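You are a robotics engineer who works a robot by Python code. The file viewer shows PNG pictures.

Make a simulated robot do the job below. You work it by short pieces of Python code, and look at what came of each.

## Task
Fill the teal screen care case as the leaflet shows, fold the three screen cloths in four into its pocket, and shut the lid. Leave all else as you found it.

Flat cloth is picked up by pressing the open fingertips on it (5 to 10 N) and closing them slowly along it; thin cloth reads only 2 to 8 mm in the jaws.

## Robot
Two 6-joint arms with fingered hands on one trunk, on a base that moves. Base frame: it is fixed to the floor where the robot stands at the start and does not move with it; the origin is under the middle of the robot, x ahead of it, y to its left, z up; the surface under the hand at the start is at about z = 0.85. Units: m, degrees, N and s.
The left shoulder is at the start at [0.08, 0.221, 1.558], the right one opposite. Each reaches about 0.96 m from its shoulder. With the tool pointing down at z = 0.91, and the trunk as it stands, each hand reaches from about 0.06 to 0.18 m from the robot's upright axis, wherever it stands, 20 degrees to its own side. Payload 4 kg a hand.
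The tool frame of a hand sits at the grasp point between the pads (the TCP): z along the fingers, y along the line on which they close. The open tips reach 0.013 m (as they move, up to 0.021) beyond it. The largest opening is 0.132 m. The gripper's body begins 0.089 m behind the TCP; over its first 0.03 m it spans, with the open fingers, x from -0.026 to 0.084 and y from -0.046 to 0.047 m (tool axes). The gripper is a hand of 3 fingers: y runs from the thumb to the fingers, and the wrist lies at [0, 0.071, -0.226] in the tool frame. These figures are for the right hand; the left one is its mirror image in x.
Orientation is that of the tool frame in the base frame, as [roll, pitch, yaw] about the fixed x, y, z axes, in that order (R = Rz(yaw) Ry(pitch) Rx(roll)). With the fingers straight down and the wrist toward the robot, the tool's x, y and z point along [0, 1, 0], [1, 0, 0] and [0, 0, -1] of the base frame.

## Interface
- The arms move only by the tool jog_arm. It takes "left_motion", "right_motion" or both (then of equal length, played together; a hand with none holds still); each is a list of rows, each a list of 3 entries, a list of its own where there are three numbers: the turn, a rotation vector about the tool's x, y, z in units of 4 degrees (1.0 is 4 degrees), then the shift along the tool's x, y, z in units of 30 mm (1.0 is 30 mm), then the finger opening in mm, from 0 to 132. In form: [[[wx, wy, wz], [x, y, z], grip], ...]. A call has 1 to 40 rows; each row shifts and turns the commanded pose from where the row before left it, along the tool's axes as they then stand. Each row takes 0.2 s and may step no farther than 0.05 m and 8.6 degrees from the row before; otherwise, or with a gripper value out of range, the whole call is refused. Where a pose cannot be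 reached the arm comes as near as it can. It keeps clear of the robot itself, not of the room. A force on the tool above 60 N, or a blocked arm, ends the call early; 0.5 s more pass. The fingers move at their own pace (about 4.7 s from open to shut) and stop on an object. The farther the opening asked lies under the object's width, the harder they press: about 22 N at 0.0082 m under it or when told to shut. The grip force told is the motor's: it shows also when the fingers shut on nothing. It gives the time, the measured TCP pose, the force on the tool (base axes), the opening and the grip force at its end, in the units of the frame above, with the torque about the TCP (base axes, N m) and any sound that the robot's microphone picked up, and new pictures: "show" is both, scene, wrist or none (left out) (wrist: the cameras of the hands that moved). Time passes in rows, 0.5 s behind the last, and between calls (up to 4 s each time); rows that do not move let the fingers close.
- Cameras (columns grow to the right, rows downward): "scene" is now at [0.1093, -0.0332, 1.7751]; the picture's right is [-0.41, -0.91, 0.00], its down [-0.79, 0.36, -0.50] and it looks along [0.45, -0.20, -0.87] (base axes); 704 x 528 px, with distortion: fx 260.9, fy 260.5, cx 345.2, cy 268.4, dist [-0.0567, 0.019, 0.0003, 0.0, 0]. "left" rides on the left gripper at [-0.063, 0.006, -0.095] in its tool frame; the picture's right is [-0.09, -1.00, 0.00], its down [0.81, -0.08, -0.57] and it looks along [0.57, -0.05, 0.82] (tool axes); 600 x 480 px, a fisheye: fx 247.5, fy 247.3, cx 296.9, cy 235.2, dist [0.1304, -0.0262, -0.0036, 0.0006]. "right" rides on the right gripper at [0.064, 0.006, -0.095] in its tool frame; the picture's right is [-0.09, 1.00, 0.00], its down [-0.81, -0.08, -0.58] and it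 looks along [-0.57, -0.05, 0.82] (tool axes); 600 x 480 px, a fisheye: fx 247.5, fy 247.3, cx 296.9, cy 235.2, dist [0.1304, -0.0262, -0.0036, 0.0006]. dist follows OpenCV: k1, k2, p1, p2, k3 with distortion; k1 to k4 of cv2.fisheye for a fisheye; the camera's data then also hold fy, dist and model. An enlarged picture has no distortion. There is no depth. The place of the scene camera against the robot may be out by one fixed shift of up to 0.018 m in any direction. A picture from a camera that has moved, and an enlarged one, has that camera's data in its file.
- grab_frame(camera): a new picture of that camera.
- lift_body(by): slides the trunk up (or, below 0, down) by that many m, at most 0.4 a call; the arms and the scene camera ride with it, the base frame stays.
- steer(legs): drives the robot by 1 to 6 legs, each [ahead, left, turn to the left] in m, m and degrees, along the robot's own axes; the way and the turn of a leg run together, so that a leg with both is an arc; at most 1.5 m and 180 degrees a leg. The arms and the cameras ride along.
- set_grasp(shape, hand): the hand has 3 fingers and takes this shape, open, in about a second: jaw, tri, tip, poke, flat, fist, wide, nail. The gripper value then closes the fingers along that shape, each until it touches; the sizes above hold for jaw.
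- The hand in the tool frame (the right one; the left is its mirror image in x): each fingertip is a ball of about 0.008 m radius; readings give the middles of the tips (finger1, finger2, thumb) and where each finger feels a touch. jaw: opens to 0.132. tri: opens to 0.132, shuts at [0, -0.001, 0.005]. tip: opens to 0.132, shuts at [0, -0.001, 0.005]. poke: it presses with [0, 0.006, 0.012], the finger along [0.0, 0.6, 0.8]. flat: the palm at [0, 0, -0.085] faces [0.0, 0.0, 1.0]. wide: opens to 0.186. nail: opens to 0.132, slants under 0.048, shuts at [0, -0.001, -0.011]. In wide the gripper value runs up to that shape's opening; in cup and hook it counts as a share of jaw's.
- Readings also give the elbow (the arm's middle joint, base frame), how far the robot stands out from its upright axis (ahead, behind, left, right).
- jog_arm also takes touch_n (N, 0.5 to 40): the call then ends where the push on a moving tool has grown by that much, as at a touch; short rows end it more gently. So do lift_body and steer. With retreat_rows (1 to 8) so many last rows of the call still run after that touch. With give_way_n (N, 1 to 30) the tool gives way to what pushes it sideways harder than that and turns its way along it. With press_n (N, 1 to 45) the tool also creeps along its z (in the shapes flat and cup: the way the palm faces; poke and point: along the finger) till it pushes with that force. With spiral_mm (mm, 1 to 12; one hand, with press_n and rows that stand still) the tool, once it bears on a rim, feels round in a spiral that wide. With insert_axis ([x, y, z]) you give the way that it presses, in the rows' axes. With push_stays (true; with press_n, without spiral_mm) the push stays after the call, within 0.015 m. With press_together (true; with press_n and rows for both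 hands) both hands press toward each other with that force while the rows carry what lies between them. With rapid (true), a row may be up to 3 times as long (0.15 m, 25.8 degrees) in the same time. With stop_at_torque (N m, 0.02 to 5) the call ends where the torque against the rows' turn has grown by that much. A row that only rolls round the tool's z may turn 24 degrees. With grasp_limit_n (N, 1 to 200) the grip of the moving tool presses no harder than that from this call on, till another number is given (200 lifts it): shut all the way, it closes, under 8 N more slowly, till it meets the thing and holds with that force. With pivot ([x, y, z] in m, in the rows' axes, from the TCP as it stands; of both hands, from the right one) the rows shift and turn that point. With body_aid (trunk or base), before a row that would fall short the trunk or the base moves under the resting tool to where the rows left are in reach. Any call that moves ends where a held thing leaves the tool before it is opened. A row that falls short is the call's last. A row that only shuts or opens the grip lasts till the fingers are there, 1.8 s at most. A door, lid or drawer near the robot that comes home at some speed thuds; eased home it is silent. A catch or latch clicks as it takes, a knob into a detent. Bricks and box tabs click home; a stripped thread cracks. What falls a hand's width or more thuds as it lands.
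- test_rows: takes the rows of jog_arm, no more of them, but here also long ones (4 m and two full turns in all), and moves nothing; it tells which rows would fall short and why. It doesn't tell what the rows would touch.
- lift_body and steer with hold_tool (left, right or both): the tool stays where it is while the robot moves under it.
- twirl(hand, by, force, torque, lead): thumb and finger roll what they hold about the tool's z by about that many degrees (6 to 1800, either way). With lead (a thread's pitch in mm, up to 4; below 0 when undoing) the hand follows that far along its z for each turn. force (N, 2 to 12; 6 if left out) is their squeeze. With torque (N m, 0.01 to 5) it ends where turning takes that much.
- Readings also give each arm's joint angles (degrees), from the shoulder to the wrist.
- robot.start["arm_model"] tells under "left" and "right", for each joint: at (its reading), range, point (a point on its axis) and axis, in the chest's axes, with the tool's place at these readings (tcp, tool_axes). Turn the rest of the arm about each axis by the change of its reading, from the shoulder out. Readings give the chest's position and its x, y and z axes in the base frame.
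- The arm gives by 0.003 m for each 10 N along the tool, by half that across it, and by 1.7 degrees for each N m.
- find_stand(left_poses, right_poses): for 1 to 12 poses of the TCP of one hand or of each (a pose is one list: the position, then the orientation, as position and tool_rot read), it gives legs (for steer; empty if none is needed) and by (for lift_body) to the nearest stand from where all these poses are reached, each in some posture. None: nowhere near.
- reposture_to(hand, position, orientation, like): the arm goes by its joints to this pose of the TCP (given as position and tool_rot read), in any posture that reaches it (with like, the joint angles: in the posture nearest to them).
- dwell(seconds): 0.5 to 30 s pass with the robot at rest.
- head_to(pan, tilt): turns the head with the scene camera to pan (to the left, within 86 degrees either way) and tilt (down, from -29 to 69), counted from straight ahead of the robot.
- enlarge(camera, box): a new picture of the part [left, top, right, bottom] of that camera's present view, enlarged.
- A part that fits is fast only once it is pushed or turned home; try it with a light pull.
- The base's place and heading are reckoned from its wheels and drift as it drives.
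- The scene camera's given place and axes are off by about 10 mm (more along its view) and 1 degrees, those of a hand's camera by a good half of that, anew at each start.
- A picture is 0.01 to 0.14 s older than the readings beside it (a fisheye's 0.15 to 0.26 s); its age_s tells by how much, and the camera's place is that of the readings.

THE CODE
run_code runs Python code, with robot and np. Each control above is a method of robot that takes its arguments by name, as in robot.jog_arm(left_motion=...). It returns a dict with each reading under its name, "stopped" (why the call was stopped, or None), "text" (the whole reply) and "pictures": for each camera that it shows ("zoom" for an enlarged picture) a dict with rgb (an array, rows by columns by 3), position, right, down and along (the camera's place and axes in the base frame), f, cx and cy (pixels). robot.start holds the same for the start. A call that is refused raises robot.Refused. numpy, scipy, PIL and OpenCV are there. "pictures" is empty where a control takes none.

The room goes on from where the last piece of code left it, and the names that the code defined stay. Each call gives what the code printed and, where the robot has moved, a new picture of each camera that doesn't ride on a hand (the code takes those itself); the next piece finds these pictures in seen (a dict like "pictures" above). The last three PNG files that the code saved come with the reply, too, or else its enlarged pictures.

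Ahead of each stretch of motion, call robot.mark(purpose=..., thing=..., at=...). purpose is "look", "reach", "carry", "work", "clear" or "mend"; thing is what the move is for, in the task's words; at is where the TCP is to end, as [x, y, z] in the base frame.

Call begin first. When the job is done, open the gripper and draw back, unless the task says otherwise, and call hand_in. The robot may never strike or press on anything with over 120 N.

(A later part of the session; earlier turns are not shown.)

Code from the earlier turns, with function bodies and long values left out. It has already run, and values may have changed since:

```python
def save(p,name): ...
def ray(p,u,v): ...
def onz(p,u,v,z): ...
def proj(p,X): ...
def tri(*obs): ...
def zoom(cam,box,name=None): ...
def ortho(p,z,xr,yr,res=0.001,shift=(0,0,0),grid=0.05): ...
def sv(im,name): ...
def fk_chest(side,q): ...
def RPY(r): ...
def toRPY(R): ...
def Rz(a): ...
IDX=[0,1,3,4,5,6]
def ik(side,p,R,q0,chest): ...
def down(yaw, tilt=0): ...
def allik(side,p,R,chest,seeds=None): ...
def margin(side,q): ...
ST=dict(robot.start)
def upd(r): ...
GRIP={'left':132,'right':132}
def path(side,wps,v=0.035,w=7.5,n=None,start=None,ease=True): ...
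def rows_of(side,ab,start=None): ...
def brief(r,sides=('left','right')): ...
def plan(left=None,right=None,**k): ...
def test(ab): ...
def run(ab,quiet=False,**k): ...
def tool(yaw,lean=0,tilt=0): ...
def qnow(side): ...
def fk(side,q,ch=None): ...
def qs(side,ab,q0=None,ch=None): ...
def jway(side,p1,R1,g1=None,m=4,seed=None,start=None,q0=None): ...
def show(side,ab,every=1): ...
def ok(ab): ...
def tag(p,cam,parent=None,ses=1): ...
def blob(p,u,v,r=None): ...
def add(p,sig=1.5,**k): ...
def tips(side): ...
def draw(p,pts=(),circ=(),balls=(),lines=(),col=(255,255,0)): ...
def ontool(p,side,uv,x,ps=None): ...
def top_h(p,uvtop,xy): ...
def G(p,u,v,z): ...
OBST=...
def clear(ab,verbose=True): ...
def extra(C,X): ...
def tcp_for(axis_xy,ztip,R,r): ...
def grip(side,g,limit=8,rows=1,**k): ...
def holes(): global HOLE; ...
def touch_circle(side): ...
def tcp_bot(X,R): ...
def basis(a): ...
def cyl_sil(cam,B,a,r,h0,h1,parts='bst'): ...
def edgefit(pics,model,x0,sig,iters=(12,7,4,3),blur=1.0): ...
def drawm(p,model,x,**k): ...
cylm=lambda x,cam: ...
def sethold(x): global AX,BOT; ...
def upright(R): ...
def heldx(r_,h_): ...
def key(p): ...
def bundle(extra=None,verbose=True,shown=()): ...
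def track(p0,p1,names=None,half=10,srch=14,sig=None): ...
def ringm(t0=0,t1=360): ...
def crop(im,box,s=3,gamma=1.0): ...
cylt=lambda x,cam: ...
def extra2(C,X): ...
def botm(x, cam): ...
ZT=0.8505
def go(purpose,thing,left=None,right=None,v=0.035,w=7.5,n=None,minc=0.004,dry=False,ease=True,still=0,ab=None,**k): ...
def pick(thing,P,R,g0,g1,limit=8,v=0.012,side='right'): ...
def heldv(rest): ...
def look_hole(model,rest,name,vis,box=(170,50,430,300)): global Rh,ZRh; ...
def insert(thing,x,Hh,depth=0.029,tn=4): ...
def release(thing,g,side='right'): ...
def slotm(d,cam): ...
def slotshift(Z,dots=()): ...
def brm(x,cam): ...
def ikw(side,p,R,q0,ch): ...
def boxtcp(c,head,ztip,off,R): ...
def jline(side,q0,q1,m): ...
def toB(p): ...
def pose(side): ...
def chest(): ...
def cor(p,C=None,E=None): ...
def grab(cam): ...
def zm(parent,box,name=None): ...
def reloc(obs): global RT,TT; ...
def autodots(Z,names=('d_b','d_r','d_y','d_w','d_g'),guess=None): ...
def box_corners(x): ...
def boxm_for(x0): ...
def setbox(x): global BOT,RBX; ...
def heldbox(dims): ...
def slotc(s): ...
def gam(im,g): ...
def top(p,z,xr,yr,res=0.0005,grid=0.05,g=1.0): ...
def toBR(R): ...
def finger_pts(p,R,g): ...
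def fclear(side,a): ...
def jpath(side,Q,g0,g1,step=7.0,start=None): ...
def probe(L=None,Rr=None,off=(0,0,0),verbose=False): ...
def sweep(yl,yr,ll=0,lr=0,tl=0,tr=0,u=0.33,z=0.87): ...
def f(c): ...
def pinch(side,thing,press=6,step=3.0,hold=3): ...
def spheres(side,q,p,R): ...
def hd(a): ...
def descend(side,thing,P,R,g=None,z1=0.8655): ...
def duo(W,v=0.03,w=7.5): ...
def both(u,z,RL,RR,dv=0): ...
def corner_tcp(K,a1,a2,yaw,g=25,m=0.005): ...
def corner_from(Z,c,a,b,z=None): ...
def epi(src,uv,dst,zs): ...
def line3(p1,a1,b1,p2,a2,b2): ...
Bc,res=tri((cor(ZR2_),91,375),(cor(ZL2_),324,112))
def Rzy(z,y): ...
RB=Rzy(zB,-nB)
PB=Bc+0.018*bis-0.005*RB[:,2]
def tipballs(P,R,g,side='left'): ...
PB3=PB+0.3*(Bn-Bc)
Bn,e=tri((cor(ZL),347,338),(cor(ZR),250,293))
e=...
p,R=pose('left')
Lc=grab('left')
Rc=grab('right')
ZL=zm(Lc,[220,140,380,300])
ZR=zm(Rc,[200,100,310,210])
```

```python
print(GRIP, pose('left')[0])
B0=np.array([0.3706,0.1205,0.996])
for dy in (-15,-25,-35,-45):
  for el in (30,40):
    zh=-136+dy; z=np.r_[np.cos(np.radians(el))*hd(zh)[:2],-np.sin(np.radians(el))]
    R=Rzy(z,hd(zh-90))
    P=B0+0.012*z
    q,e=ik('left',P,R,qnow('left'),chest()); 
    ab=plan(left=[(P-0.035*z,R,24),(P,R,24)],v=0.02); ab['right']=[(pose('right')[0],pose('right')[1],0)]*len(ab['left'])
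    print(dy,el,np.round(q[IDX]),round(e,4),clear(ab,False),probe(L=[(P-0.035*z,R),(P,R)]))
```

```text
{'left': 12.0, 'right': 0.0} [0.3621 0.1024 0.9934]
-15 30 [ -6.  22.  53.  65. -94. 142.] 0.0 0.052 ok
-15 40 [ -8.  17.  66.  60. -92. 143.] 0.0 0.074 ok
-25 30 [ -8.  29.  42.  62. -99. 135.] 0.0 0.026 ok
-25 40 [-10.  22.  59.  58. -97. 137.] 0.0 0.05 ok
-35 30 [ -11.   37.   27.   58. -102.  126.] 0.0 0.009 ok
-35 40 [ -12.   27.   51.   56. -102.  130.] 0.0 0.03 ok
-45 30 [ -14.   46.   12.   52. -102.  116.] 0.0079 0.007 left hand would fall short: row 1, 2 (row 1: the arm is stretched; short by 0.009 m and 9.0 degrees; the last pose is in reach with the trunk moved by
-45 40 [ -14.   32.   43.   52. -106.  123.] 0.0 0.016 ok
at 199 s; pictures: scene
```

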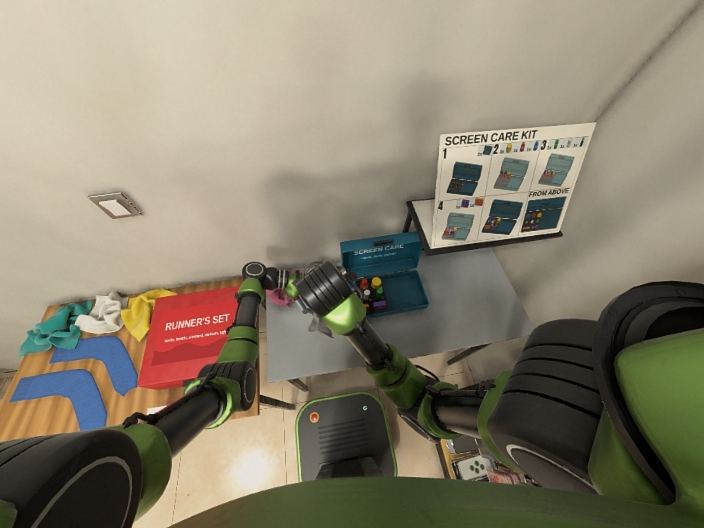

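```python
zh=-166; el=32; z=np.r_[np.cos(np.radians(el))*hd(zh)[:2],-np.sin(np.radians(el))]
RB2=Rzy(z,hd(zh-90)); print(RB2)
P=B0+0.012*z
r=go('mend','black screen cloth',left=[(P-0.035*z,RB2,26)],v=0.012,still=5)
Lc=grab('left'); Rc=grab('right')
ZL=zm(Lc,[220,120,380,280]); ZR=zm(Rc,[200,100,310,210])
sv(gam(ZL['rgb'],0.6),'a.png'); sv(gam(ZR['rgb'],0.7),'b.png')
```

```text
[[-0.5142 -0.2419 -0.8229]
 [-0.1282  0.9703 -0.2052]
 [ 0.848   0.     -0.5299]]
left end q [  -9.   37.   33.   59. -101.  130.] min margin 14 ikerr 0.0000
{('left', 'wall'): (0.019, 'wrist', 4)}
t 201.1 stopped: None chest z 1.5574 []
  left [0.3898 0.1251 1.0076] err [ 0.2 -0.1 -0.6] [0.2 0.2 0.1] F [ 0.7 -1.1 -2.2] w 0.0264 gf 0.2
at 201 s; pictures: scene, a.png, b.png
```

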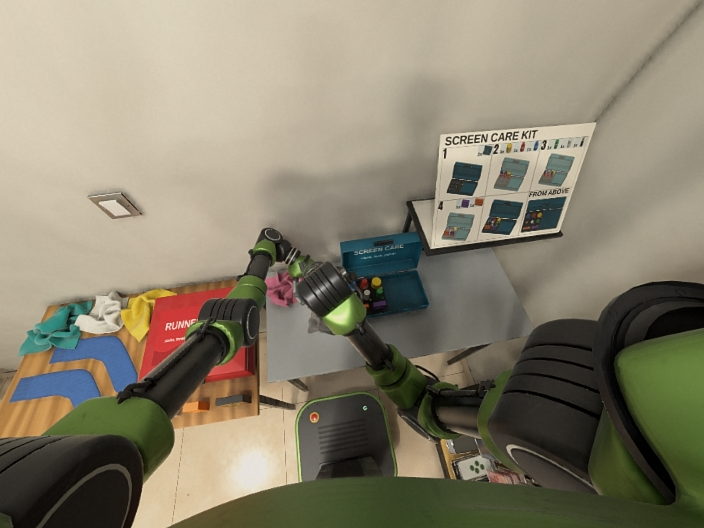

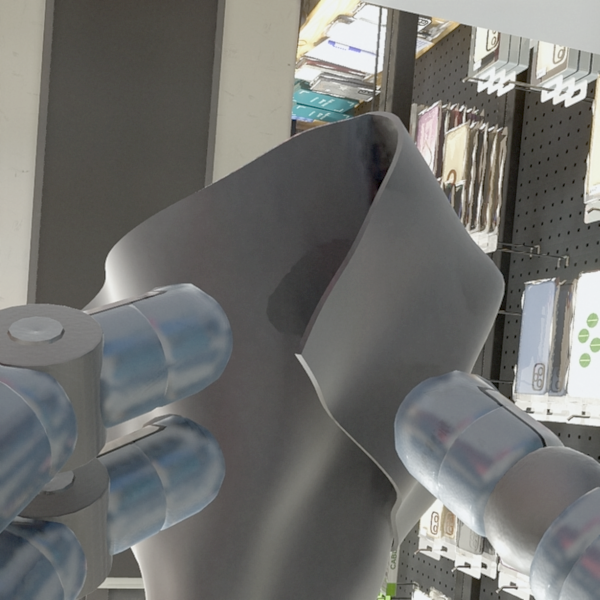

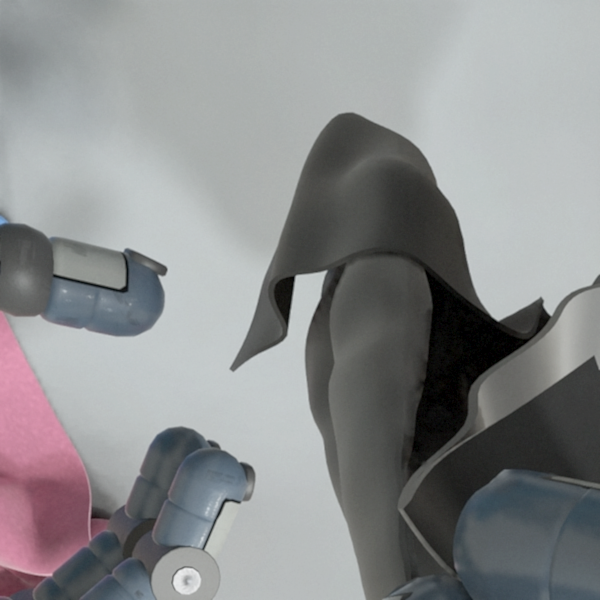

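```python
Bn,e=tri((cor(ZL),298,354),(cor(ZR),232,370)); p,R=pose('left'); print(Bn,e,R.T@(Bn-p))
for a,b in (((335,420),(286,336)),((396,497),(276,279))):
    X,e=tri((cor(ZL),*a),(cor(ZR),*b)); print(X,e,R.T@(X-p))
PB4=Bn+RB2@np.array([0.0,-0.006,0.010])
sv(draw({**ZL,'rgb':gam(ZL['rgb'],0.6)},pts=[Bn,PB4],balls=tipballs(PB4,RB2,22)),'a.png'); sv(draw({**ZR,'rgb':gam(ZR['rgb'],0.7)},pts=[Bn,PB4],balls=tipballs(PB4,RB2,22)),'b.png')
```

```text
[0.3716 0.1221 0.9959] [0.0008, 0.0008] [-0.0003  0.0015  0.0218]
[0.3568 0.1094 1.0071] [0.0014, 0.0014] [ 0.0185 -0.0072  0.0307]
[0.3554 0.094  1.0212] [0.0008, 0.0008] [ 0.0331 -0.0217  0.0275]
at 201 s; pictures: a.png, b.png
```

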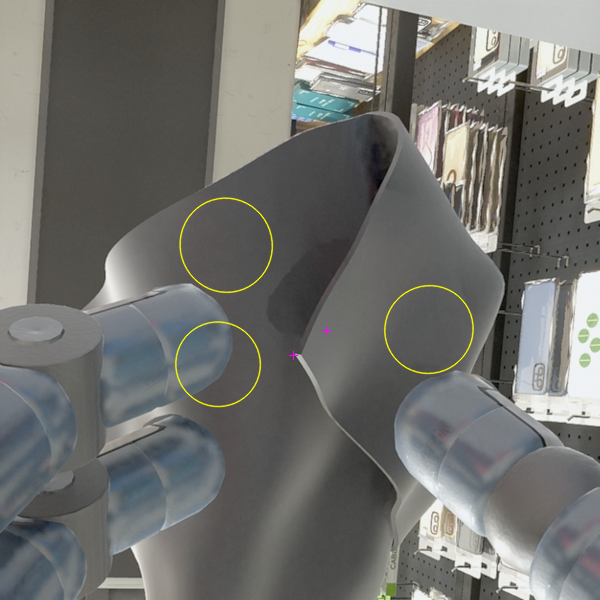

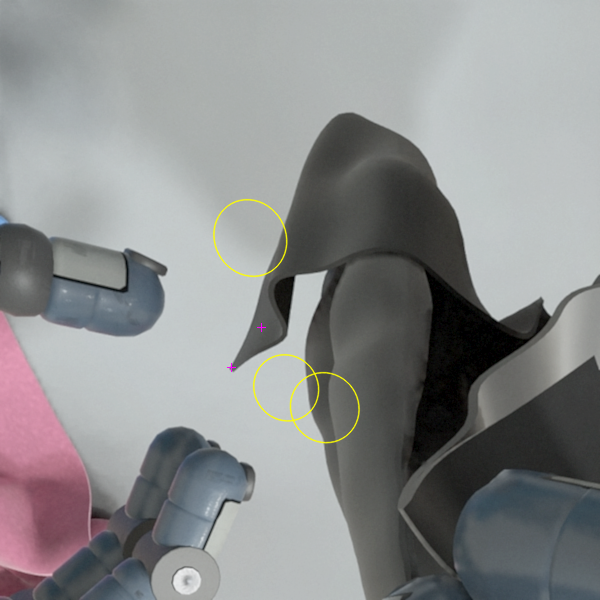

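```python
PB4=Bn+RB2@np.array([-0.003,-0.007,0.009])
r=go('reach','black screen cloth',left=[(PB4,RB2,24)],v=0.009,still=2)
Lc=grab('left'); Rc=grab('right')
ZL=zm(Lc,[220,140,380,300]); ZR=zm(Rc,[200,100,310,210])
sv(gam(ZL['rgb'],0.6),'a.png'); sv(gam(ZR['rgb'],0.7),'b.png')
```

```text
left end q [ -10.   33.   37.   60. -100.  130.] min margin 14 ikerr 0.0000
{('left', 'wall'): (0.024, 'wrist', 1)}
t 202.5 stopped: None chest z 1.5574 []
  left [0.3664 0.1139 0.9891] err [-1.   0.   0.5] [0.2 0.2 0.1] F [ 1.  -0.9 -2. ] w 0.0251 gf 0.1
at 203 s; pictures: scene, a.png, b.png
```

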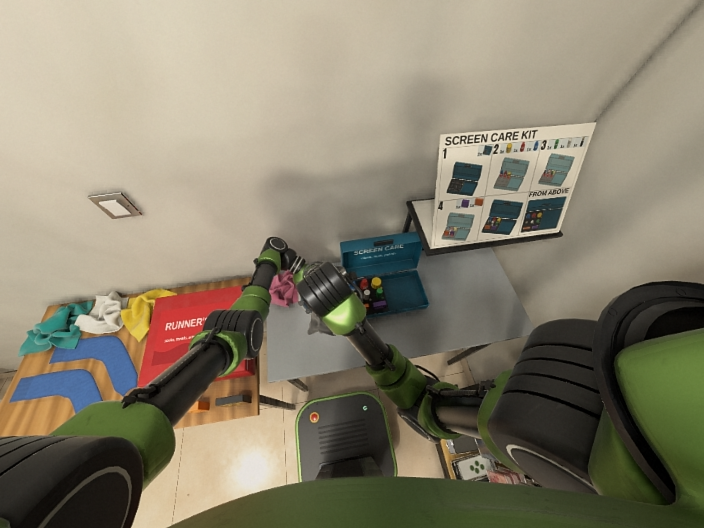

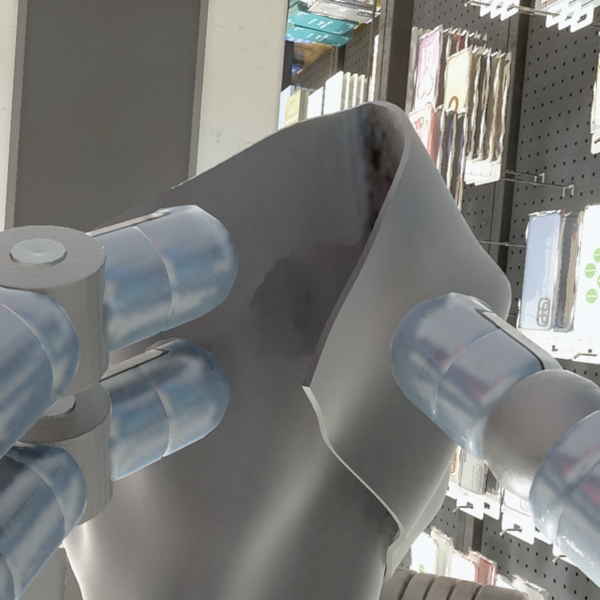

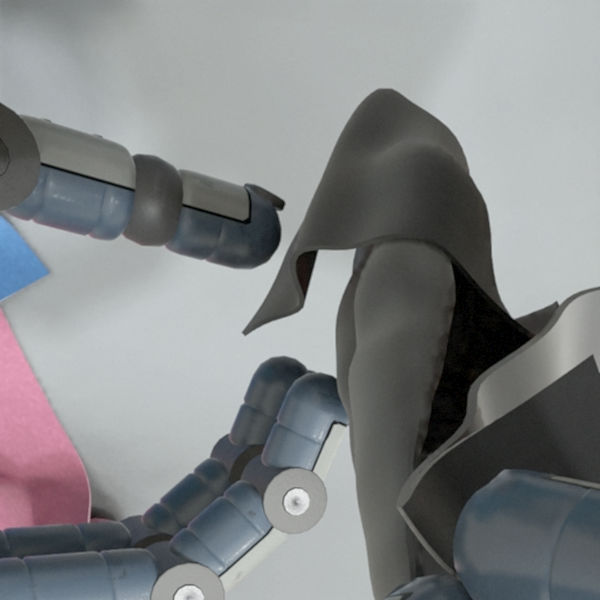

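```python
Bn,e=tri((cor(ZL),306,386),(cor(ZR),245,333)); p,R=pose('left'); print(Bn,e,R.T@(Bn-p))
robot.mark(purpose='work',thing='black screen cloth',at=toB(p+R@np.array([0,-0.012,0.002])))
rows=[[[0,0,0],[0,-0.002/0.03,0.0003/0.03],float(g)] for g in (20,16,12,8,4,0)]+[[[0,0,0],[0,0,0],0.0]]*4
r=upd(robot.jog_arm(left_motion=rows,grasp_limit_n=25)); GRIP['left']=0
print(r['stopped'],r['left_grip_width'],r['left_finger_force'],r.get('left_touch'))
Lc=grab('left'); Rc=grab('right')
ZL=zm(Lc,[220,140,380,300]); ZR=zm(Rc,[200,100,310,210])
sv(gam(ZL['rgb'],0.6),'a.png'); sv(gam(ZR['rgb'],0.7),'b.png')
```

```text
[0.3682 0.1142 0.994 ] [0.0006, 0.0006] [ 0.0032 -0.0001 -0.0041]
None 0.0 21.9 None
at 205 s; pictures: scene, a.png, b.png
```

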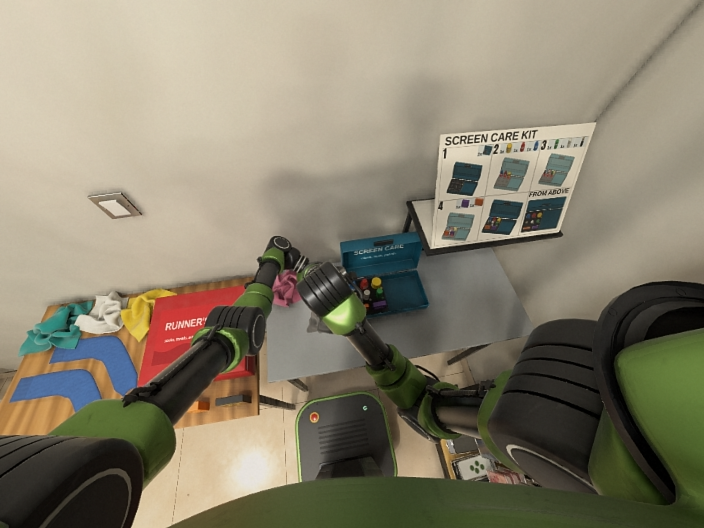

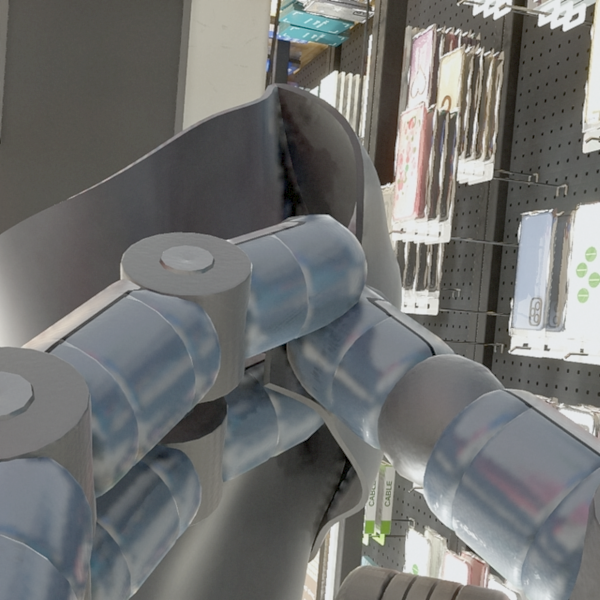

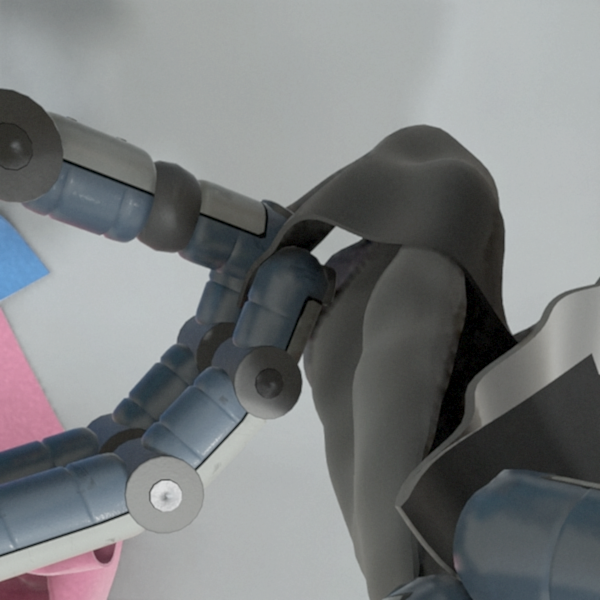

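```python
def Rhz(zh,el):
    z=np.r_[np.cos(np.radians(el))*hd(zh)[:2],-np.sin(np.radians(el))]; return Rzy(z,hd(zh-90))
ab=duo([(([0.375,0.17,1.01],Rhz(-140,33)),([0.31,0.08,1.15],tool(185,-8))),(([0.35,0.25,1.07],Rhz(-110,35)),([0.31,0.05,1.12],tool(180,-25)))],v=0.016)
r=go('work','black screen cloth',ab=ab,still=3)
S=grab('scene'); Z=zm(S,[255,250,385,380]); Lc=grab('left'); Rc=grab('right')
sv(gam(Z['rgb'],0.7),'a.png'); sv(gam(Lc['rgb'],0.7),'b.png'); sv(gam(Rc['rgb'],0.7),'c.png')
```

```text
rows 13 span [0.183 0.181 0.179 0.178 0.178 0.18  0.182 0.184 0.188 0.194 0.201 0.207 0.21 ]
left end q [ 20.  -2. 102.  63. -89. 167.] min margin 5 ikerr 0.0000
right end q [ -17.  -16.  136.    7.  -74. -153.] min margin 10 ikerr 0.0000
{('left', 'wall'): (0.044, 'wrist', 1)}
t 209.8 stopped: None chest z 1.5574 []
  left [0.3497 0.2502 1.0691] err [-0.3  0.2 -0.9] [-0.2 -0.1 -0.2] F [-0.7  0.4 -0.1] w 0.0 gf 21.9
  right [0.3106 0.05   1.1198] err [ 0.6  0.  -0.2] [-0.3  0.  -0. ] F [-0.   0.5  1.1] w 0.005 gf 22.3
at 210 s; pictures: scene, a.png, b.png, c.png
```

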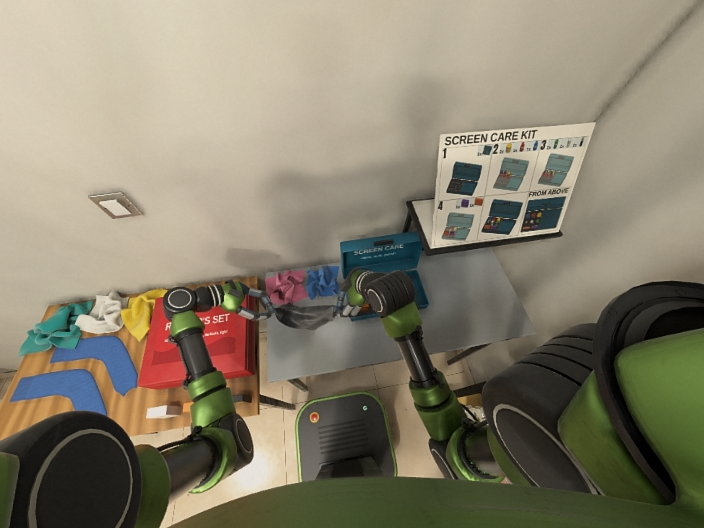

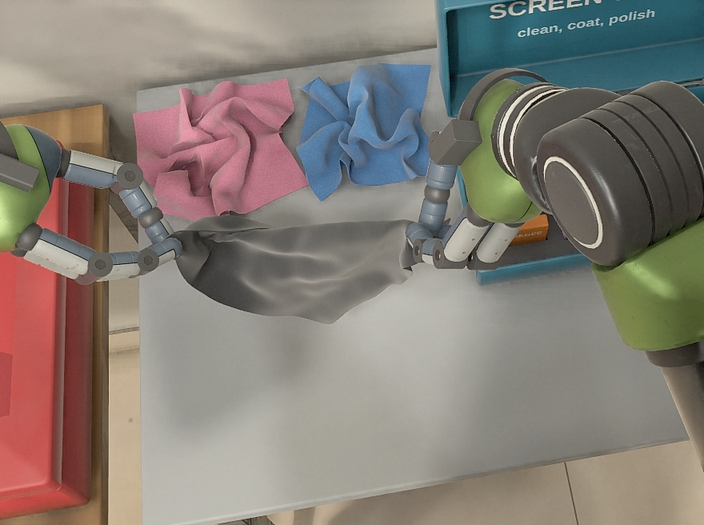

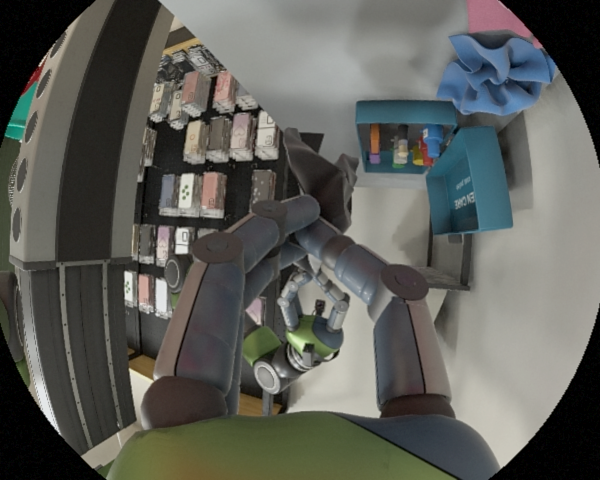

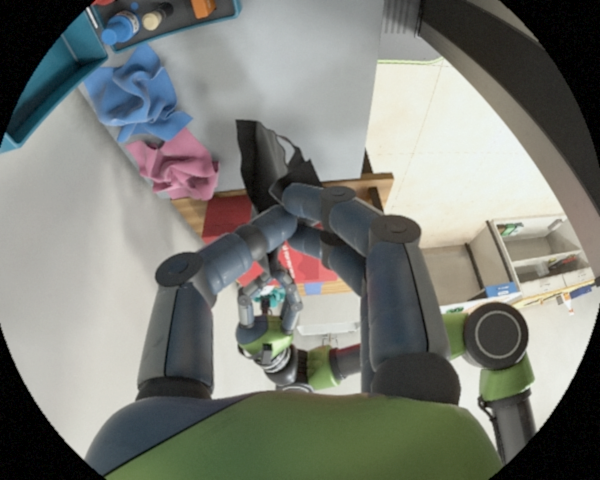

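```python
Z=zm(S,[265,285,350,345]); ZL=zm(Lc,[255,110,385,240]); ZR=zm(Rc,[210,100,340,230])
sv(gam(Z['rgb'],0.7),'a.png'); sv(gam(ZL['rgb'],0.55),'b.png'); sv(gam(ZR['rgb'],0.55),'c.png')
```

```text
at 211 s; pictures: a.png, b.png, c.png
```

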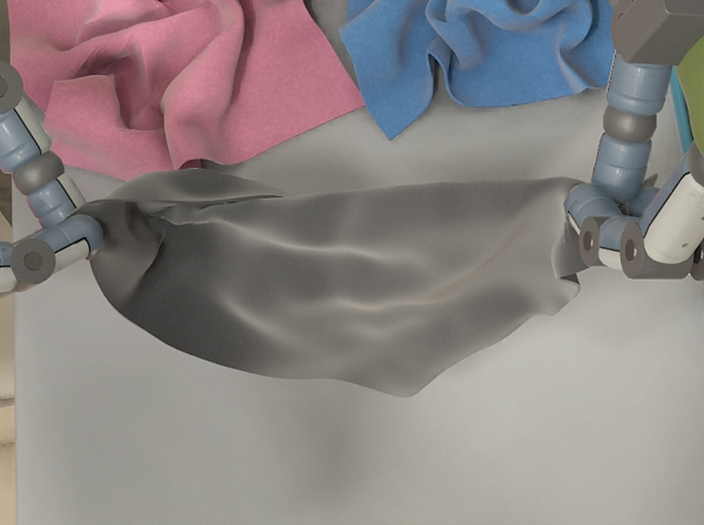

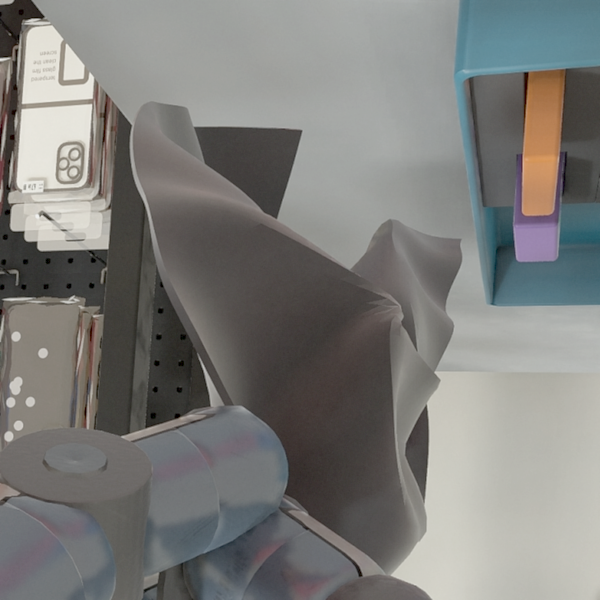

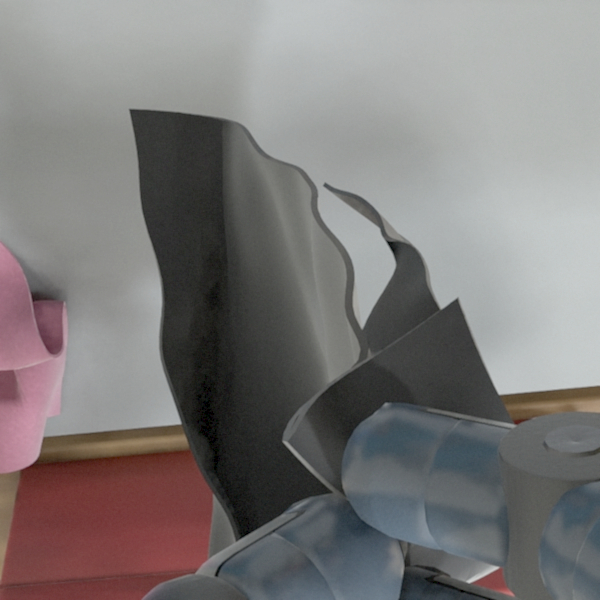

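```python
print('near',tri((cor(ZL),302,130),(cor(ZR),325,185)),'far',tri((cor(ZL),461,240),(cor(ZR),131,110)))
def RhzR(zh,el):
    z=np.r_[np.cos(np.radians(el))*hd(zh)[:2],-np.sin(np.radians(el))]; return Rzy(z,hd(zh+90))
print(RhzR(90,65)-tool(180,-25))
ab=duo([(([0.34,0.22,1.17],Rhz(-125,45)),([0.33,0.085,1.03],RhzR(100,45)))],v=0.02)
r=go('work','black screen cloth',ab=ab,dry=True)
```

```text
near (array([0.3255, 0.1164, 0.9569]), [0.0006, 0.0006]) far (array([0.364 , 0.0806, 0.9732]), [0.0006, 0.0006])
[[ 0.  0.  0.]
 [ 0. -0.  0.]
 [ 0. -0.  0.]]
rows 7 span [0.201 0.185 0.176 0.175 0.181 0.189 0.195]
left end q [  11.    4.  115.   60. -102.  172.] min margin 0 ikerr 0.0172
right end q [  -9.  -14.  113.   39.  -57. -172.] min margin 0 ikerr 0.0130
{}
left hand would fall short: row 5, 6 (row 5: joint 6 at its end (1 is at the shoulder); short by 0.015 m and 2.0 degrees; another posture of the arm reaches the last pose; with body_aid the robot looks for a place from which the rows are in reach)
right hand would fall short: row 6, 7 (row 6: joint 6 at its end (1 is at the shoulder); short by 0.006 m and 2.0 degrees; another posture of the arm reaches the last pose; with body_aid the robot looks for a place from which the rows are in reach)
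left fingertips at the last pose, as now bent (base frame): [[0.377, 0.145, 1.157], [0.363, 0.135, 1.174], [0.375, 0.137, 1.167]]
right fingertips at the last pose, as now bent (base frame): [[0.329, 0.007, 1.02], [0.331, 0.024, 1.037], [0.341, 0.013, 1.03]]
NOT RUN 0.131 7
at 211 s; pictures: scene
```

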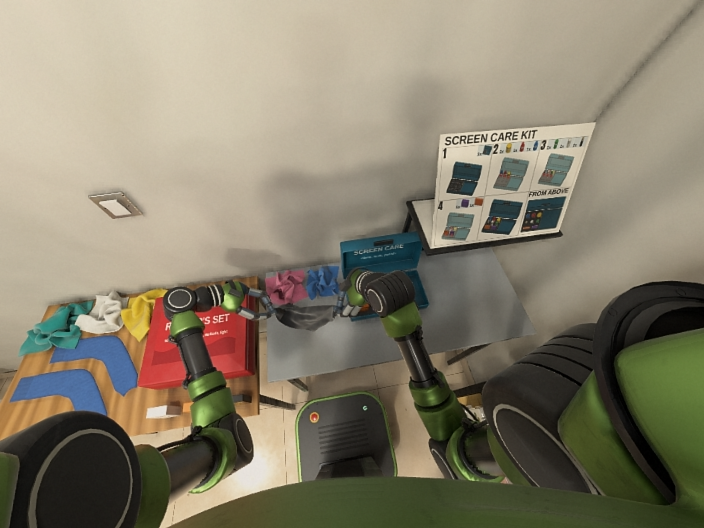

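```python
def scan(side,P,zhs,els):
    for el in els:
        for zh in zhs:
            R=(Rhz if side=='left' else RhzR)(zh,el); q,e=ik(side,np.array(P),R,qnow(side),chest())
            print(side,P,zh,el,np.round(q[IDX]),'e %.3f m %.0f'%(e,margin(side,q)))
scan('left',[0.34,0.20,1.17],(-125,-140,-160,-180),(35,50,70))
scan('right',[0.35,0.10,1.0],(95,110,125,140),(20,35,50))
```

```text
left [0.34, 0.2, 1.17] -125 35 [ 11.   4. 108.  68. -99. 172.] e 0.030 m 0
left [0.34, 0.2, 1.17] -140 35 [   6.   11.  102.   69. -109.  172.] e 0.006 m 0
left [0.34, 0.2, 1.17] -160 35 [  -0.   17.   92.   71. -115.  165.] e 0.033 m 0
left [0.34, 0.2, 1.17] -180 35 [  -8.   21.   83.   69. -115.  155.] e 0.102 m 0
left [0.34, 0.2, 1.17] -125 50 [   7.    3.  119.   55. -100.  172.] e 0.019 m 0
left [0.34, 0.2, 1.17] -140 50 [   3.    9.  113.   59. -109.  169.] e 0.000 m 3
left [0.34, 0.2, 1.17] -160 50 [  -2.   14.  104.   62. -115.  159.] e 0.024 m 0
left [0.34, 0.2, 1.17] -180 50 [  -8.   16.   97.   62. -115.  148.] e 0.087 m 0
left [0.34, 0.2, 1.17] -125 70 [  -4.    1.  130.   35. -100.  172.] e 0.000 m 0
left [0.34, 0.2, 1.17] -140 70 [  -3.    5.  126.   42. -106.  162.] e 0.000 m 9
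left [0.34, 0.2, 1.17] -160 70 [  -5.    9.  120.   50. -115.  150.] e 0.003 m 0
left [0.34, 0.2, 1.17] -180 70 [  -9.    9.  115.   52. -115.  137.] e 0.055 m 0
right [0.35, 0.1, 1.0] 95 20 [  -6.  -12.  100.   60.  -48. -172.] e 0.058 m 0
right [0.35, 0.1, 1.0] 110 20 [  -5.   -5.   96.   60.  -63. -172.] e 0.085 m 0
right [0.35, 0.1, 1.0] 125 20 [  -6.    1.   92.   60.  -76. -172.] e 0.114 m 0
right [0.35, 0.1, 1.0] 140 20 [  -8.    7.   88.   62.  -88. -172.] e 0.144 m 0
right [0.35, 0.1, 1.0] 95 35 [  -9.  -13.  103.   48.  -47. -172.] e 0.025 m 0
right [0.35, 0.1, 1.0] 110 35 [ -10.   -6.  102.   46.  -61. -172.] e 0.063 m 0
right [0.35, 0.1, 1.0] 125 35 [ -12.   -0.   99.   47.  -73. -172.] e 0.102 m 0
right [0.35, 0.1, 1.0] 140 35 [ -14.    5.   97.   48.  -84. -172.] e 0.143 m 0
right [0.35, 0.1, 1.0] 95 50 [ -13.  -13.  107.   32.  -49. -168.] e 0.000 m 4
right [0.35, 0.1, 1.0] 110 50 [ -15.   -7.  106.   33.  -60. -172.] e 0.039 m 0
right [0.35, 0.1, 1.0] 125 50 [ -19.   -2.  105.   32.  -70. -172.] e 0.088 m 0
right [0.35, 0.1, 1.0] 140 50 [ -22.    2.  104.   33.  -79. -172.] e 0.139 m 0
at 211 s; pictures: none, as the robot has not moved
```

```python
ab=duo([(([0.34,0.20,1.17],Rhz(-140,66)),([0.34,0.08,1.02],RhzR(85,50)))],v=0.02)
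r=go('work','black screen cloth',ab=ab)
if r:
    release('black screen cloth',26,'right')
    r=go('clear','black screen cloth',right=[([0.33,0.035,1.04],RhzR(80,45),26)],v=0.015,still=6)
S=grab('scene'); Z=zm(S,[255,250,385,380]); Lc=grab('left'); Rc=grab('right')
sv(gam(Z['rgb'],0.7),'a.png'); sv(gam(Lc['rgb'],0.7),'b.png'); sv(gam(Rc['rgb'],0.7),'c.png')
```

```text
rows 8 span [0.201 0.185 0.173 0.168 0.17  0.177 0.187 0.192]
left end q [  -2.    6.  123.   46. -107.  164.] min margin 6 ikerr 0.0000
right end q [ -13.  -18.  115.   22.  -47. -155.] min margin 13 ikerr 0.0000
{}
t 213.1 stopped: None chest z 1.5574 []
  left [0.34   0.2003 1.1703] err [0.  0.3 0.3] [-0.3 -0.2  0. ] F [ 0.   1.2 -1.2] w 0.0 gf 22.4
  right [0.34   0.0803 1.0202] err [0.  0.3 0.2] [-0.  -0.2  0.1] F [0.2 0.1 1. ] w 0.005 gf 22.0
released 0.0271 None
right end q [  -2.  -23.  120.   32.  -48. -162.] min margin 10 ikerr 0.0000
{}
t 216.3 stopped: None chest z 1.5574 []
  right [0.3295 0.0354 1.0395] err [-0.5  0.4 -0.5] [ 0.2  0.  -0.1] F [0.4 0.4 0.9] w 0.0267 gf 0.0
at 216 s; pictures: scene, a.png, b.png, c.png
```

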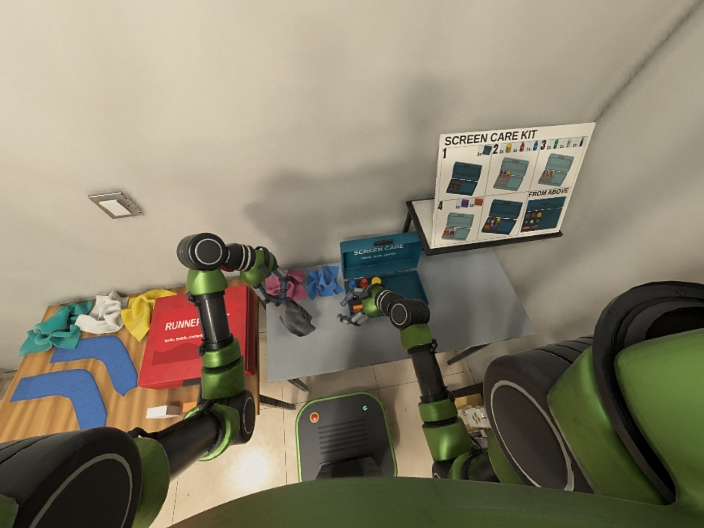

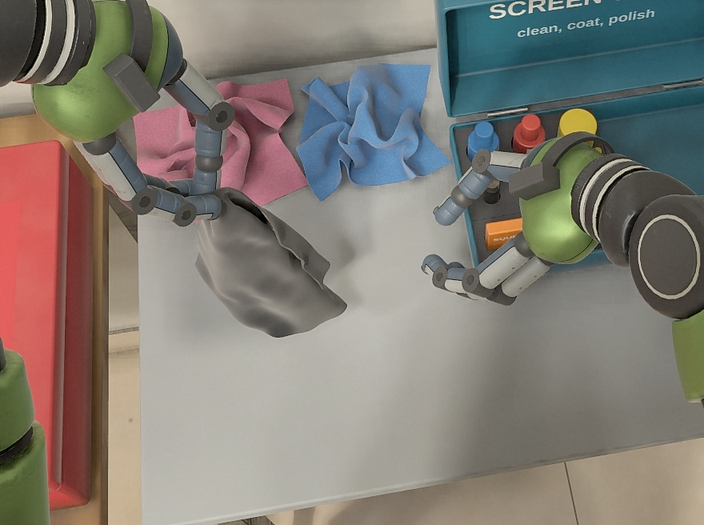

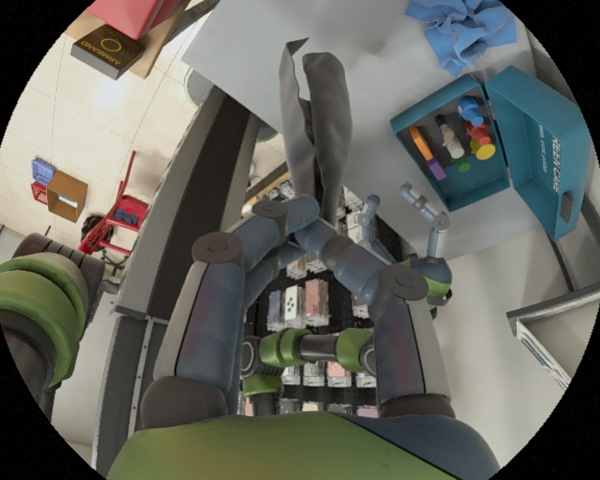

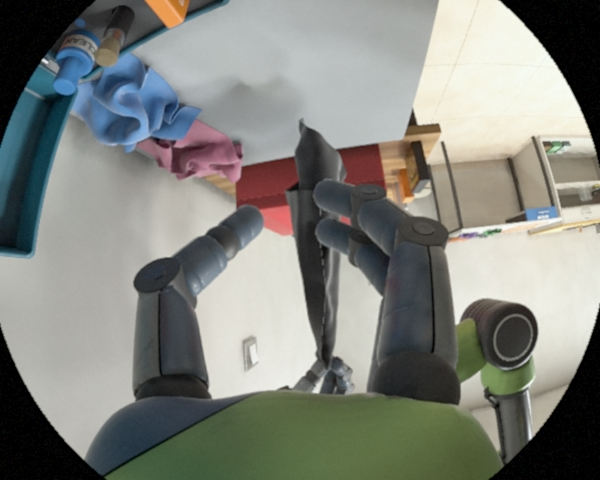

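```python
Z=zm(S,[275,290,335,345]); ZL=zm(Lc,[240,30,410,230]); ZR=zm(Rc,[235,105,395,265])
sv(gam(Z['rgb'],0.7),'a.png'); sv(gam(ZL['rgb'],0.6),'b.png'); sv(gam(ZR['rgb'],0.55),'c.png')
```

```text
at 221 s; pictures: a.png, b.png, c.png
```

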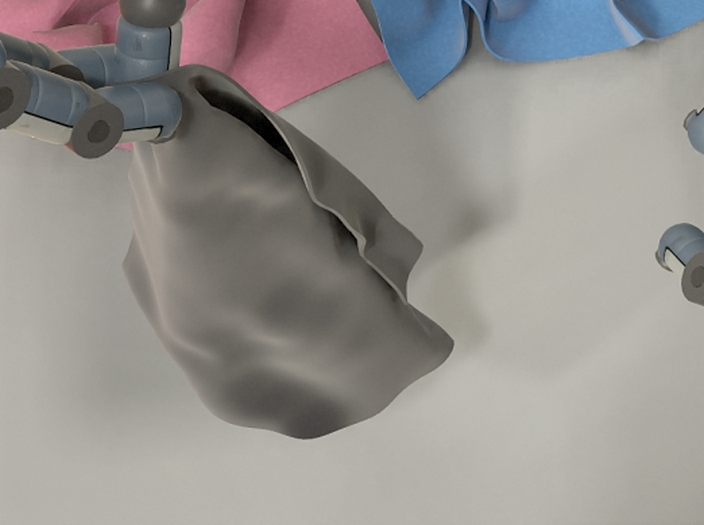

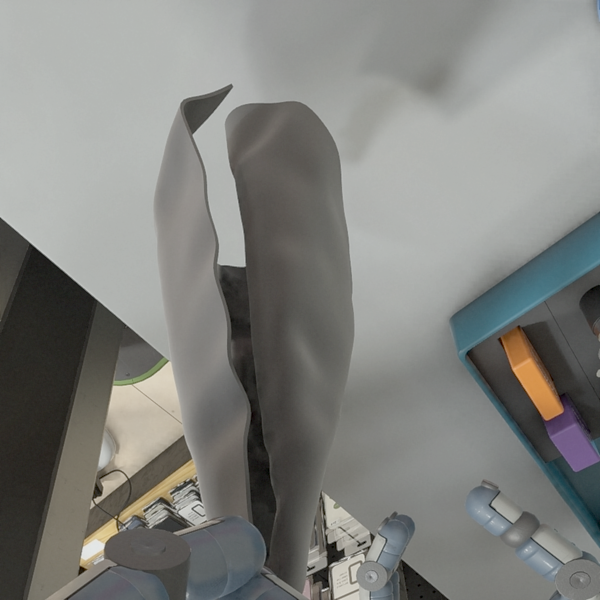

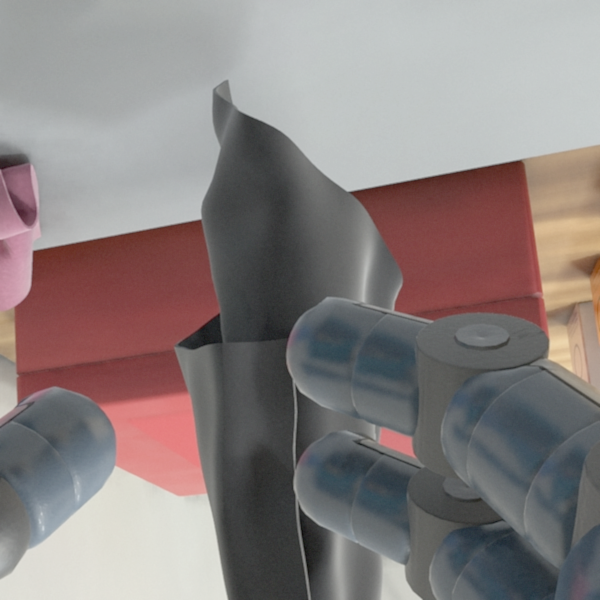

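```python
for n,a,b in (('k3',(407,303),(291,343)),('bend',(423,246),(176,347)),('k2?',(453,345),(228,82)),('k2b',(453,345),(237,112)),('low',(305,438),(402,285))):
    print(n,tri((cor(Z),*a),(cor(ZR),*b)))
# edge k4->k3
for a in ((360,245),(315,200),(300,165)):
    best=min(((tri((cor(Z),*a),(cor(ZR),295+ (y-400)*0.07*(y>450),y)),y) for y in range(350,800,5)),key=lambda t:t[0][1][0]); print(a,best)
print('k1',tri((cor(Z),123,265),(cor(ZL),183,100)))
print(cor(Z)['position'],cor(ZR)['position'],cor(ZL)['position'])
```

```text
k3 (array([0.3276, 0.1426, 0.987 ]), [0.0018, 0.0018])
bend (array([0.3537, 0.1347, 0.9845]), [0.0073, 0.0073])
k2? (array([0.3376, 0.1339, 0.9086]), [0.0025, 0.0025])
k2b (array([0.3349, 0.1333, 0.9188]), [0.0032, 0.0032])
low (array([0.2953, 0.1839, 0.9584]), [0.0015, 0.0015])
(360, 245) ((array([0.3313, 0.152 , 1.0325]), [0.0001, 0.0001]), 505)
(315, 200) ((array([0.3333, 0.1609, 1.0706]), [0.0001, 0.0001]), 640)
(300, 165) ((array([0.3338, 0.1612, 1.0985]), [0.0001, 0.0001]), 740)
k1 (array([0.3502, 0.2354, 0.9976]), [0.0003, 0.0003])
[0.0382 0.0758 1.7934] [ 0.2997 -0.0855  1.068 ] [0.4167 0.2764 1.2371]
at 221 s; pictures: none, as the robot has not moved
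```

```python
Zw=zm(S,[255,250,385,380])
im=top(Zw,ZT,(0.17,0.63),(-0.08,0.36),0.0007,g=0.8)
sv(im if isinstance(im,np.ndarray) else np.array(im),'a.png')
OBST['items']=([0.36,-0.135,0.88],[0.50,-0.01,0.931])
print(tri((cor(Z),123,265),(cor(ZL),183,100)), [np.round(x,3) for x in epi(ZL,(232,86),None,[1.0,0.99,0.98])],[np.round(x,3) for x in epi(ZL,(265,102),None,[1.0,0.99,0.98,0.97])],[np.round(x,3) for x in epi(ZL,(155,205),None,[1.02,1.0,0.98,0.96])],[np.round(x,3) for x in epi(ZL,(352,260),None,[1.02,1.0,0.98,0.96])],[np.round(x,3) for x in epi(ZL,(232,265),None,[0.95,0.93,0.91])])
```

```text
(array([0.3502, 0.2354, 0.9976]), [0.0003, 0.0003]) [array([0.364, 0.228, 1.   ]), array([0.362, 0.226, 0.99 ]), array([0.36 , 0.224, 0.98 ])] [array([0.369, 0.217, 1.   ]), array([0.367, 0.215, 0.99 ]), array([0.365, 0.213, 0.98 ]), array([0.363, 0.21 , 0.97 ])] [array([0.329, 0.227, 1.02 ]), array([0.321, 0.223, 1.   ]), array([0.313, 0.218, 0.98 ]), array([0.305, 0.213, 0.96 ])] [array([0.367, 0.167, 1.02 ]), array([0.362, 0.157, 1.   ]), array([0.358, 0.147, 0.98 ]), array([0.353, 0.137, 0.96 ])] [array([0.308, 0.169, 0.95 ]), array([0.3  , 0.161, 0.93 ]), array([0.293, 0.154, 0.91 ])]
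at 221 s; pictures: a.png
```

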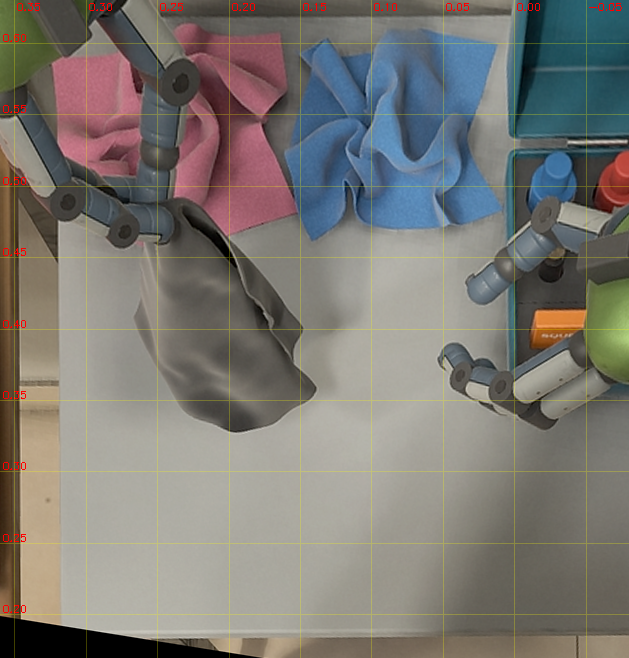

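```python
print([l for l in ST['text'].split('\n') if 'trunk' in l or 'chest' in l] if 'text' in ST else ST.keys())
print(np.round(qnow('left'),1),IDX)
def best_ik(side,P,R,ch=None,seeds=None):
    out=[]
    for j7 in (-120,-40,40,120):
        for j5 in (-40,0,40):
            q0=np.array(qnow(side),float); q0[IDX[5]]=j7; q0[IDX[3]]=j5; q0[IDX[4]]=-80
            q,e=ik(side,np.array(P,float),R,q0,ch or chest()); out.append((round(e,3),-margin(side,q),q))
    out.sort(key=lambda t:(t[0],t[1])); return out[0]
for P in ([0.30,0.14,1.12],[0.42,0.28,0.90]):
    for yaw in (60,30,0,-20):
        for lean,tilt in ((0,0),(0,25),(-25,25),(-45,0),(-45,20),(0,45)):
            e,m,q=best_ik('left',P,tool(yaw,lean,tilt)); print(P,yaw,lean,tilt,np.round(q[IDX]),e,round(-m))
```

```text
['trunk travel left (down, up): [-0.81, 0.03]', 'chest position: [-0.0569, 0.1185, 1.5574]', 'chest axes: [[0.9763, -0.2165, -0.0013], [0.2165, 0.9763, 0.0], [0.0013, -0.0003, 1.0]]']
[  -2.     5.5    0.   124.2   45.7 -107.   163.8] [0, 1, 3, 4, 5, 6]
[0.3, 0.14, 1.12] 60 0 0 [ -22.   -1.  123.   46. -115.  106.] 0.028 0
[0.3, 0.14, 1.12] 60 0 25 [ -38.   -1.  124.   16. -115.  106.] 0.031 0
[0.3, 0.14, 1.12] 60 -25 25 [-39. -14. 136.  11. -95.  99.] 0.0 11
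[0.3, 0.14, 1.12] 60 -45 0 [-12. -27. 135.  52. -83.  61.] 0.0 12
[0.3, 0.14, 1.12] 60 -45 20 [-36. -29. 138.  17. -64.  87.] 0.0 9
[0.3, 0.14, 1.12] 60 0 45 [ -49.   -0.  118.   -7. -115.  106.] 0.031 0
[0.3, 0.14, 1.12] 30 0 0 [ -28.   -5.  120.   40. -115.   81.] 0.104 0
[0.3, 0.14, 1.12] 30 0 25 [ -39.   -8.  127.   14. -115.   76.] 0.059 0
[0.3, 0.14, 1.12] 30 -25 25 [ -27.  -15.  137.   27. -107.   65.] 0.0 8
[0.3, 0.14, 1.12] 30 -45 0 [  -3.  -14.  126.   63. -115.   43.] 0.005 0
[0.3, 0.14, 1.12] 30 -45 20 [-12. -25. 135.  46. -93.  44.] 0.0 12
[0.3, 0.14, 1.12] 30 0 45 [ -50.   -8.  127.   -6. -115.   77.] 0.021 0
[0.3, 0.14, 1.12] 0 0 0 [ -33.  -11.  120.   25. -115.   49.] 0.167 0
[0.3, 0.14, 1.12] 0 0 25 [ -37.  -14.  130.    9. -115.   41.] 0.08 0
[0.3, 0.14, 1.12] 0 -25 25 [ -20.  -15.  133.   32. -115.   32.] 0.032 0
[0.3, 0.14, 1.12] 0 -45 0 [ -12.  -11.  118.   58. -115.   25.] 0.106 0
[0.3, 0.14, 1.12] 0 -45 20 [  -6.  -15.  126.   52. -115.   22.] 0.029 0
[0.3, 0.14, 1.12] 0 0 45 [ -44.  -14.  134.   -4. -115.   42.] 0.008 0
[0.3, 0.14, 1.12] -20 0 0 [ -33.  -14.  120.   10. -115.   20.] 0.191 0
[0.3, 0.14, 1.12] -20 0 25 [ -34.  -16.  130.    3. -115.   15.] 0.087 0
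[0.3, 0.14, 1.12] -20 -25 25 [ -19.  -16.  129.   29. -115.   10.] 0.072 0
[0.3, 0.14, 1.12] -20 -45 0 [ -17.  -10.  112.   50. -115.    9.] 0.169 0
[0.3, 0.14, 1.12] -20 -45 20 [ -11.  -14.  120.   48. -115.    6.] 0.089 0
[0.3, 0.14, 1.12] -20 0 45 [ -37.  -17.  137.   -2. -115.   16.] 0.003 0
[0.42, 0.28, 0.9] 60 0 0 [   2.   13.   71. -146.  105. -119.] 0.0 10
[0.42, 0.28, 0.9] 60 0 25 [-10.   5.  82.  14. -93.  70.] 0.0 22
[0.42, 0.28, 0.9] 60 -25 25 [ -4.  -9.  93.  26. -71.  55.] 0.0 44
[0.42, 0.28, 0.9] 60 -45 0 [ 17.  -4.  80.  57. -88.  17.] 0.0 27
[0.42, 0.28, 0.9] 60 -45 20 [  6. -14.  90.  50. -61.  26.] 0.0 52
[0.42, 0.28, 0.9] 60 0 45 [-21.   3.  81.  -5. -83.  81.] 0.0 32
[0.42, 0.28, 0.9] 30 0 0 [  -1.   17.   64.   22. -115.   35.] 0.004 0
[0.42, 0.28, 0.9] 30 0 25 [  -9.    3.   85.    9. -100.   39.] 0.0 15
[0.42, 0.28, 0.9] 30 -25 25 [  4.  -5.  90.  29. -89.  21.] 0.0 26
[0.42, 0.28, 0.9] 30 -45 0 [  18.   11.   62.   45. -109.   -4.] 0.0 6
[0.42, 0.28, 0.9] 30 -45 20 [ 16.  -3.  80.  47. -91.   0.] 0.0 24
[0.42, 0.28, 0.9] 30 0 45 [-17.  -5.  90.  -4. -81.  47.] 0.0 34
[0.42, 0.28, 0.9] 0 0 0 [  -5.   22.   54.    4. -115.    6.] 0.024 0
[0.42, 0.28, 0.9] 0 0 25 [  -7.    2.   86.    2. -103.    7.] 0.0 12
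[0.42, 0.28, 0.9] 0 -25 25 [   8.    3.   81.   22. -103.  -10.] 0.0 12
[0.42, 0.28, 0.9] 0 -45 0 [  13.   29.   33.   25. -115.  -31.] 0.0 0
[0.42, 0.28, 0.9] 0 -45 20 [  17.   11.   63.   35. -109.  -24.] 0.0 6
[0.42, 0.28, 0.9] 0 0 45 [ -8.  -9.  94.  -1. -79.   8.] 0.0 36
[0.42, 0.28, 0.9] -20 0 0 [  -8.   21.   56.   -9. -115.  -14.] 0.022 0
[0.42, 0.28, 0.9] -20 0 25 [  -5.    2.   86.   -4. -102.  -16.] 0.0 13
[0.42, 0.28, 0.9] -20 -25 25 [   8.    9.   74.   15. -108.  -30.] 0.0 7
[0.42, 0.28, 0.9] -20 -45 0 [   9.   42.   12.   10. -109.  -47.] 0.015 6
[0.42, 0.28, 0.9] -20 -45 20 [  14.   22.   47.   23. -112.  -42.] 0.0 3
[0.42, 0.28, 0.9] -20 0 45 [ -1.  -9.  93.   2. -80. -19.] 0.0 35
at 221 s; pictures: none, as the robot has not moved
```

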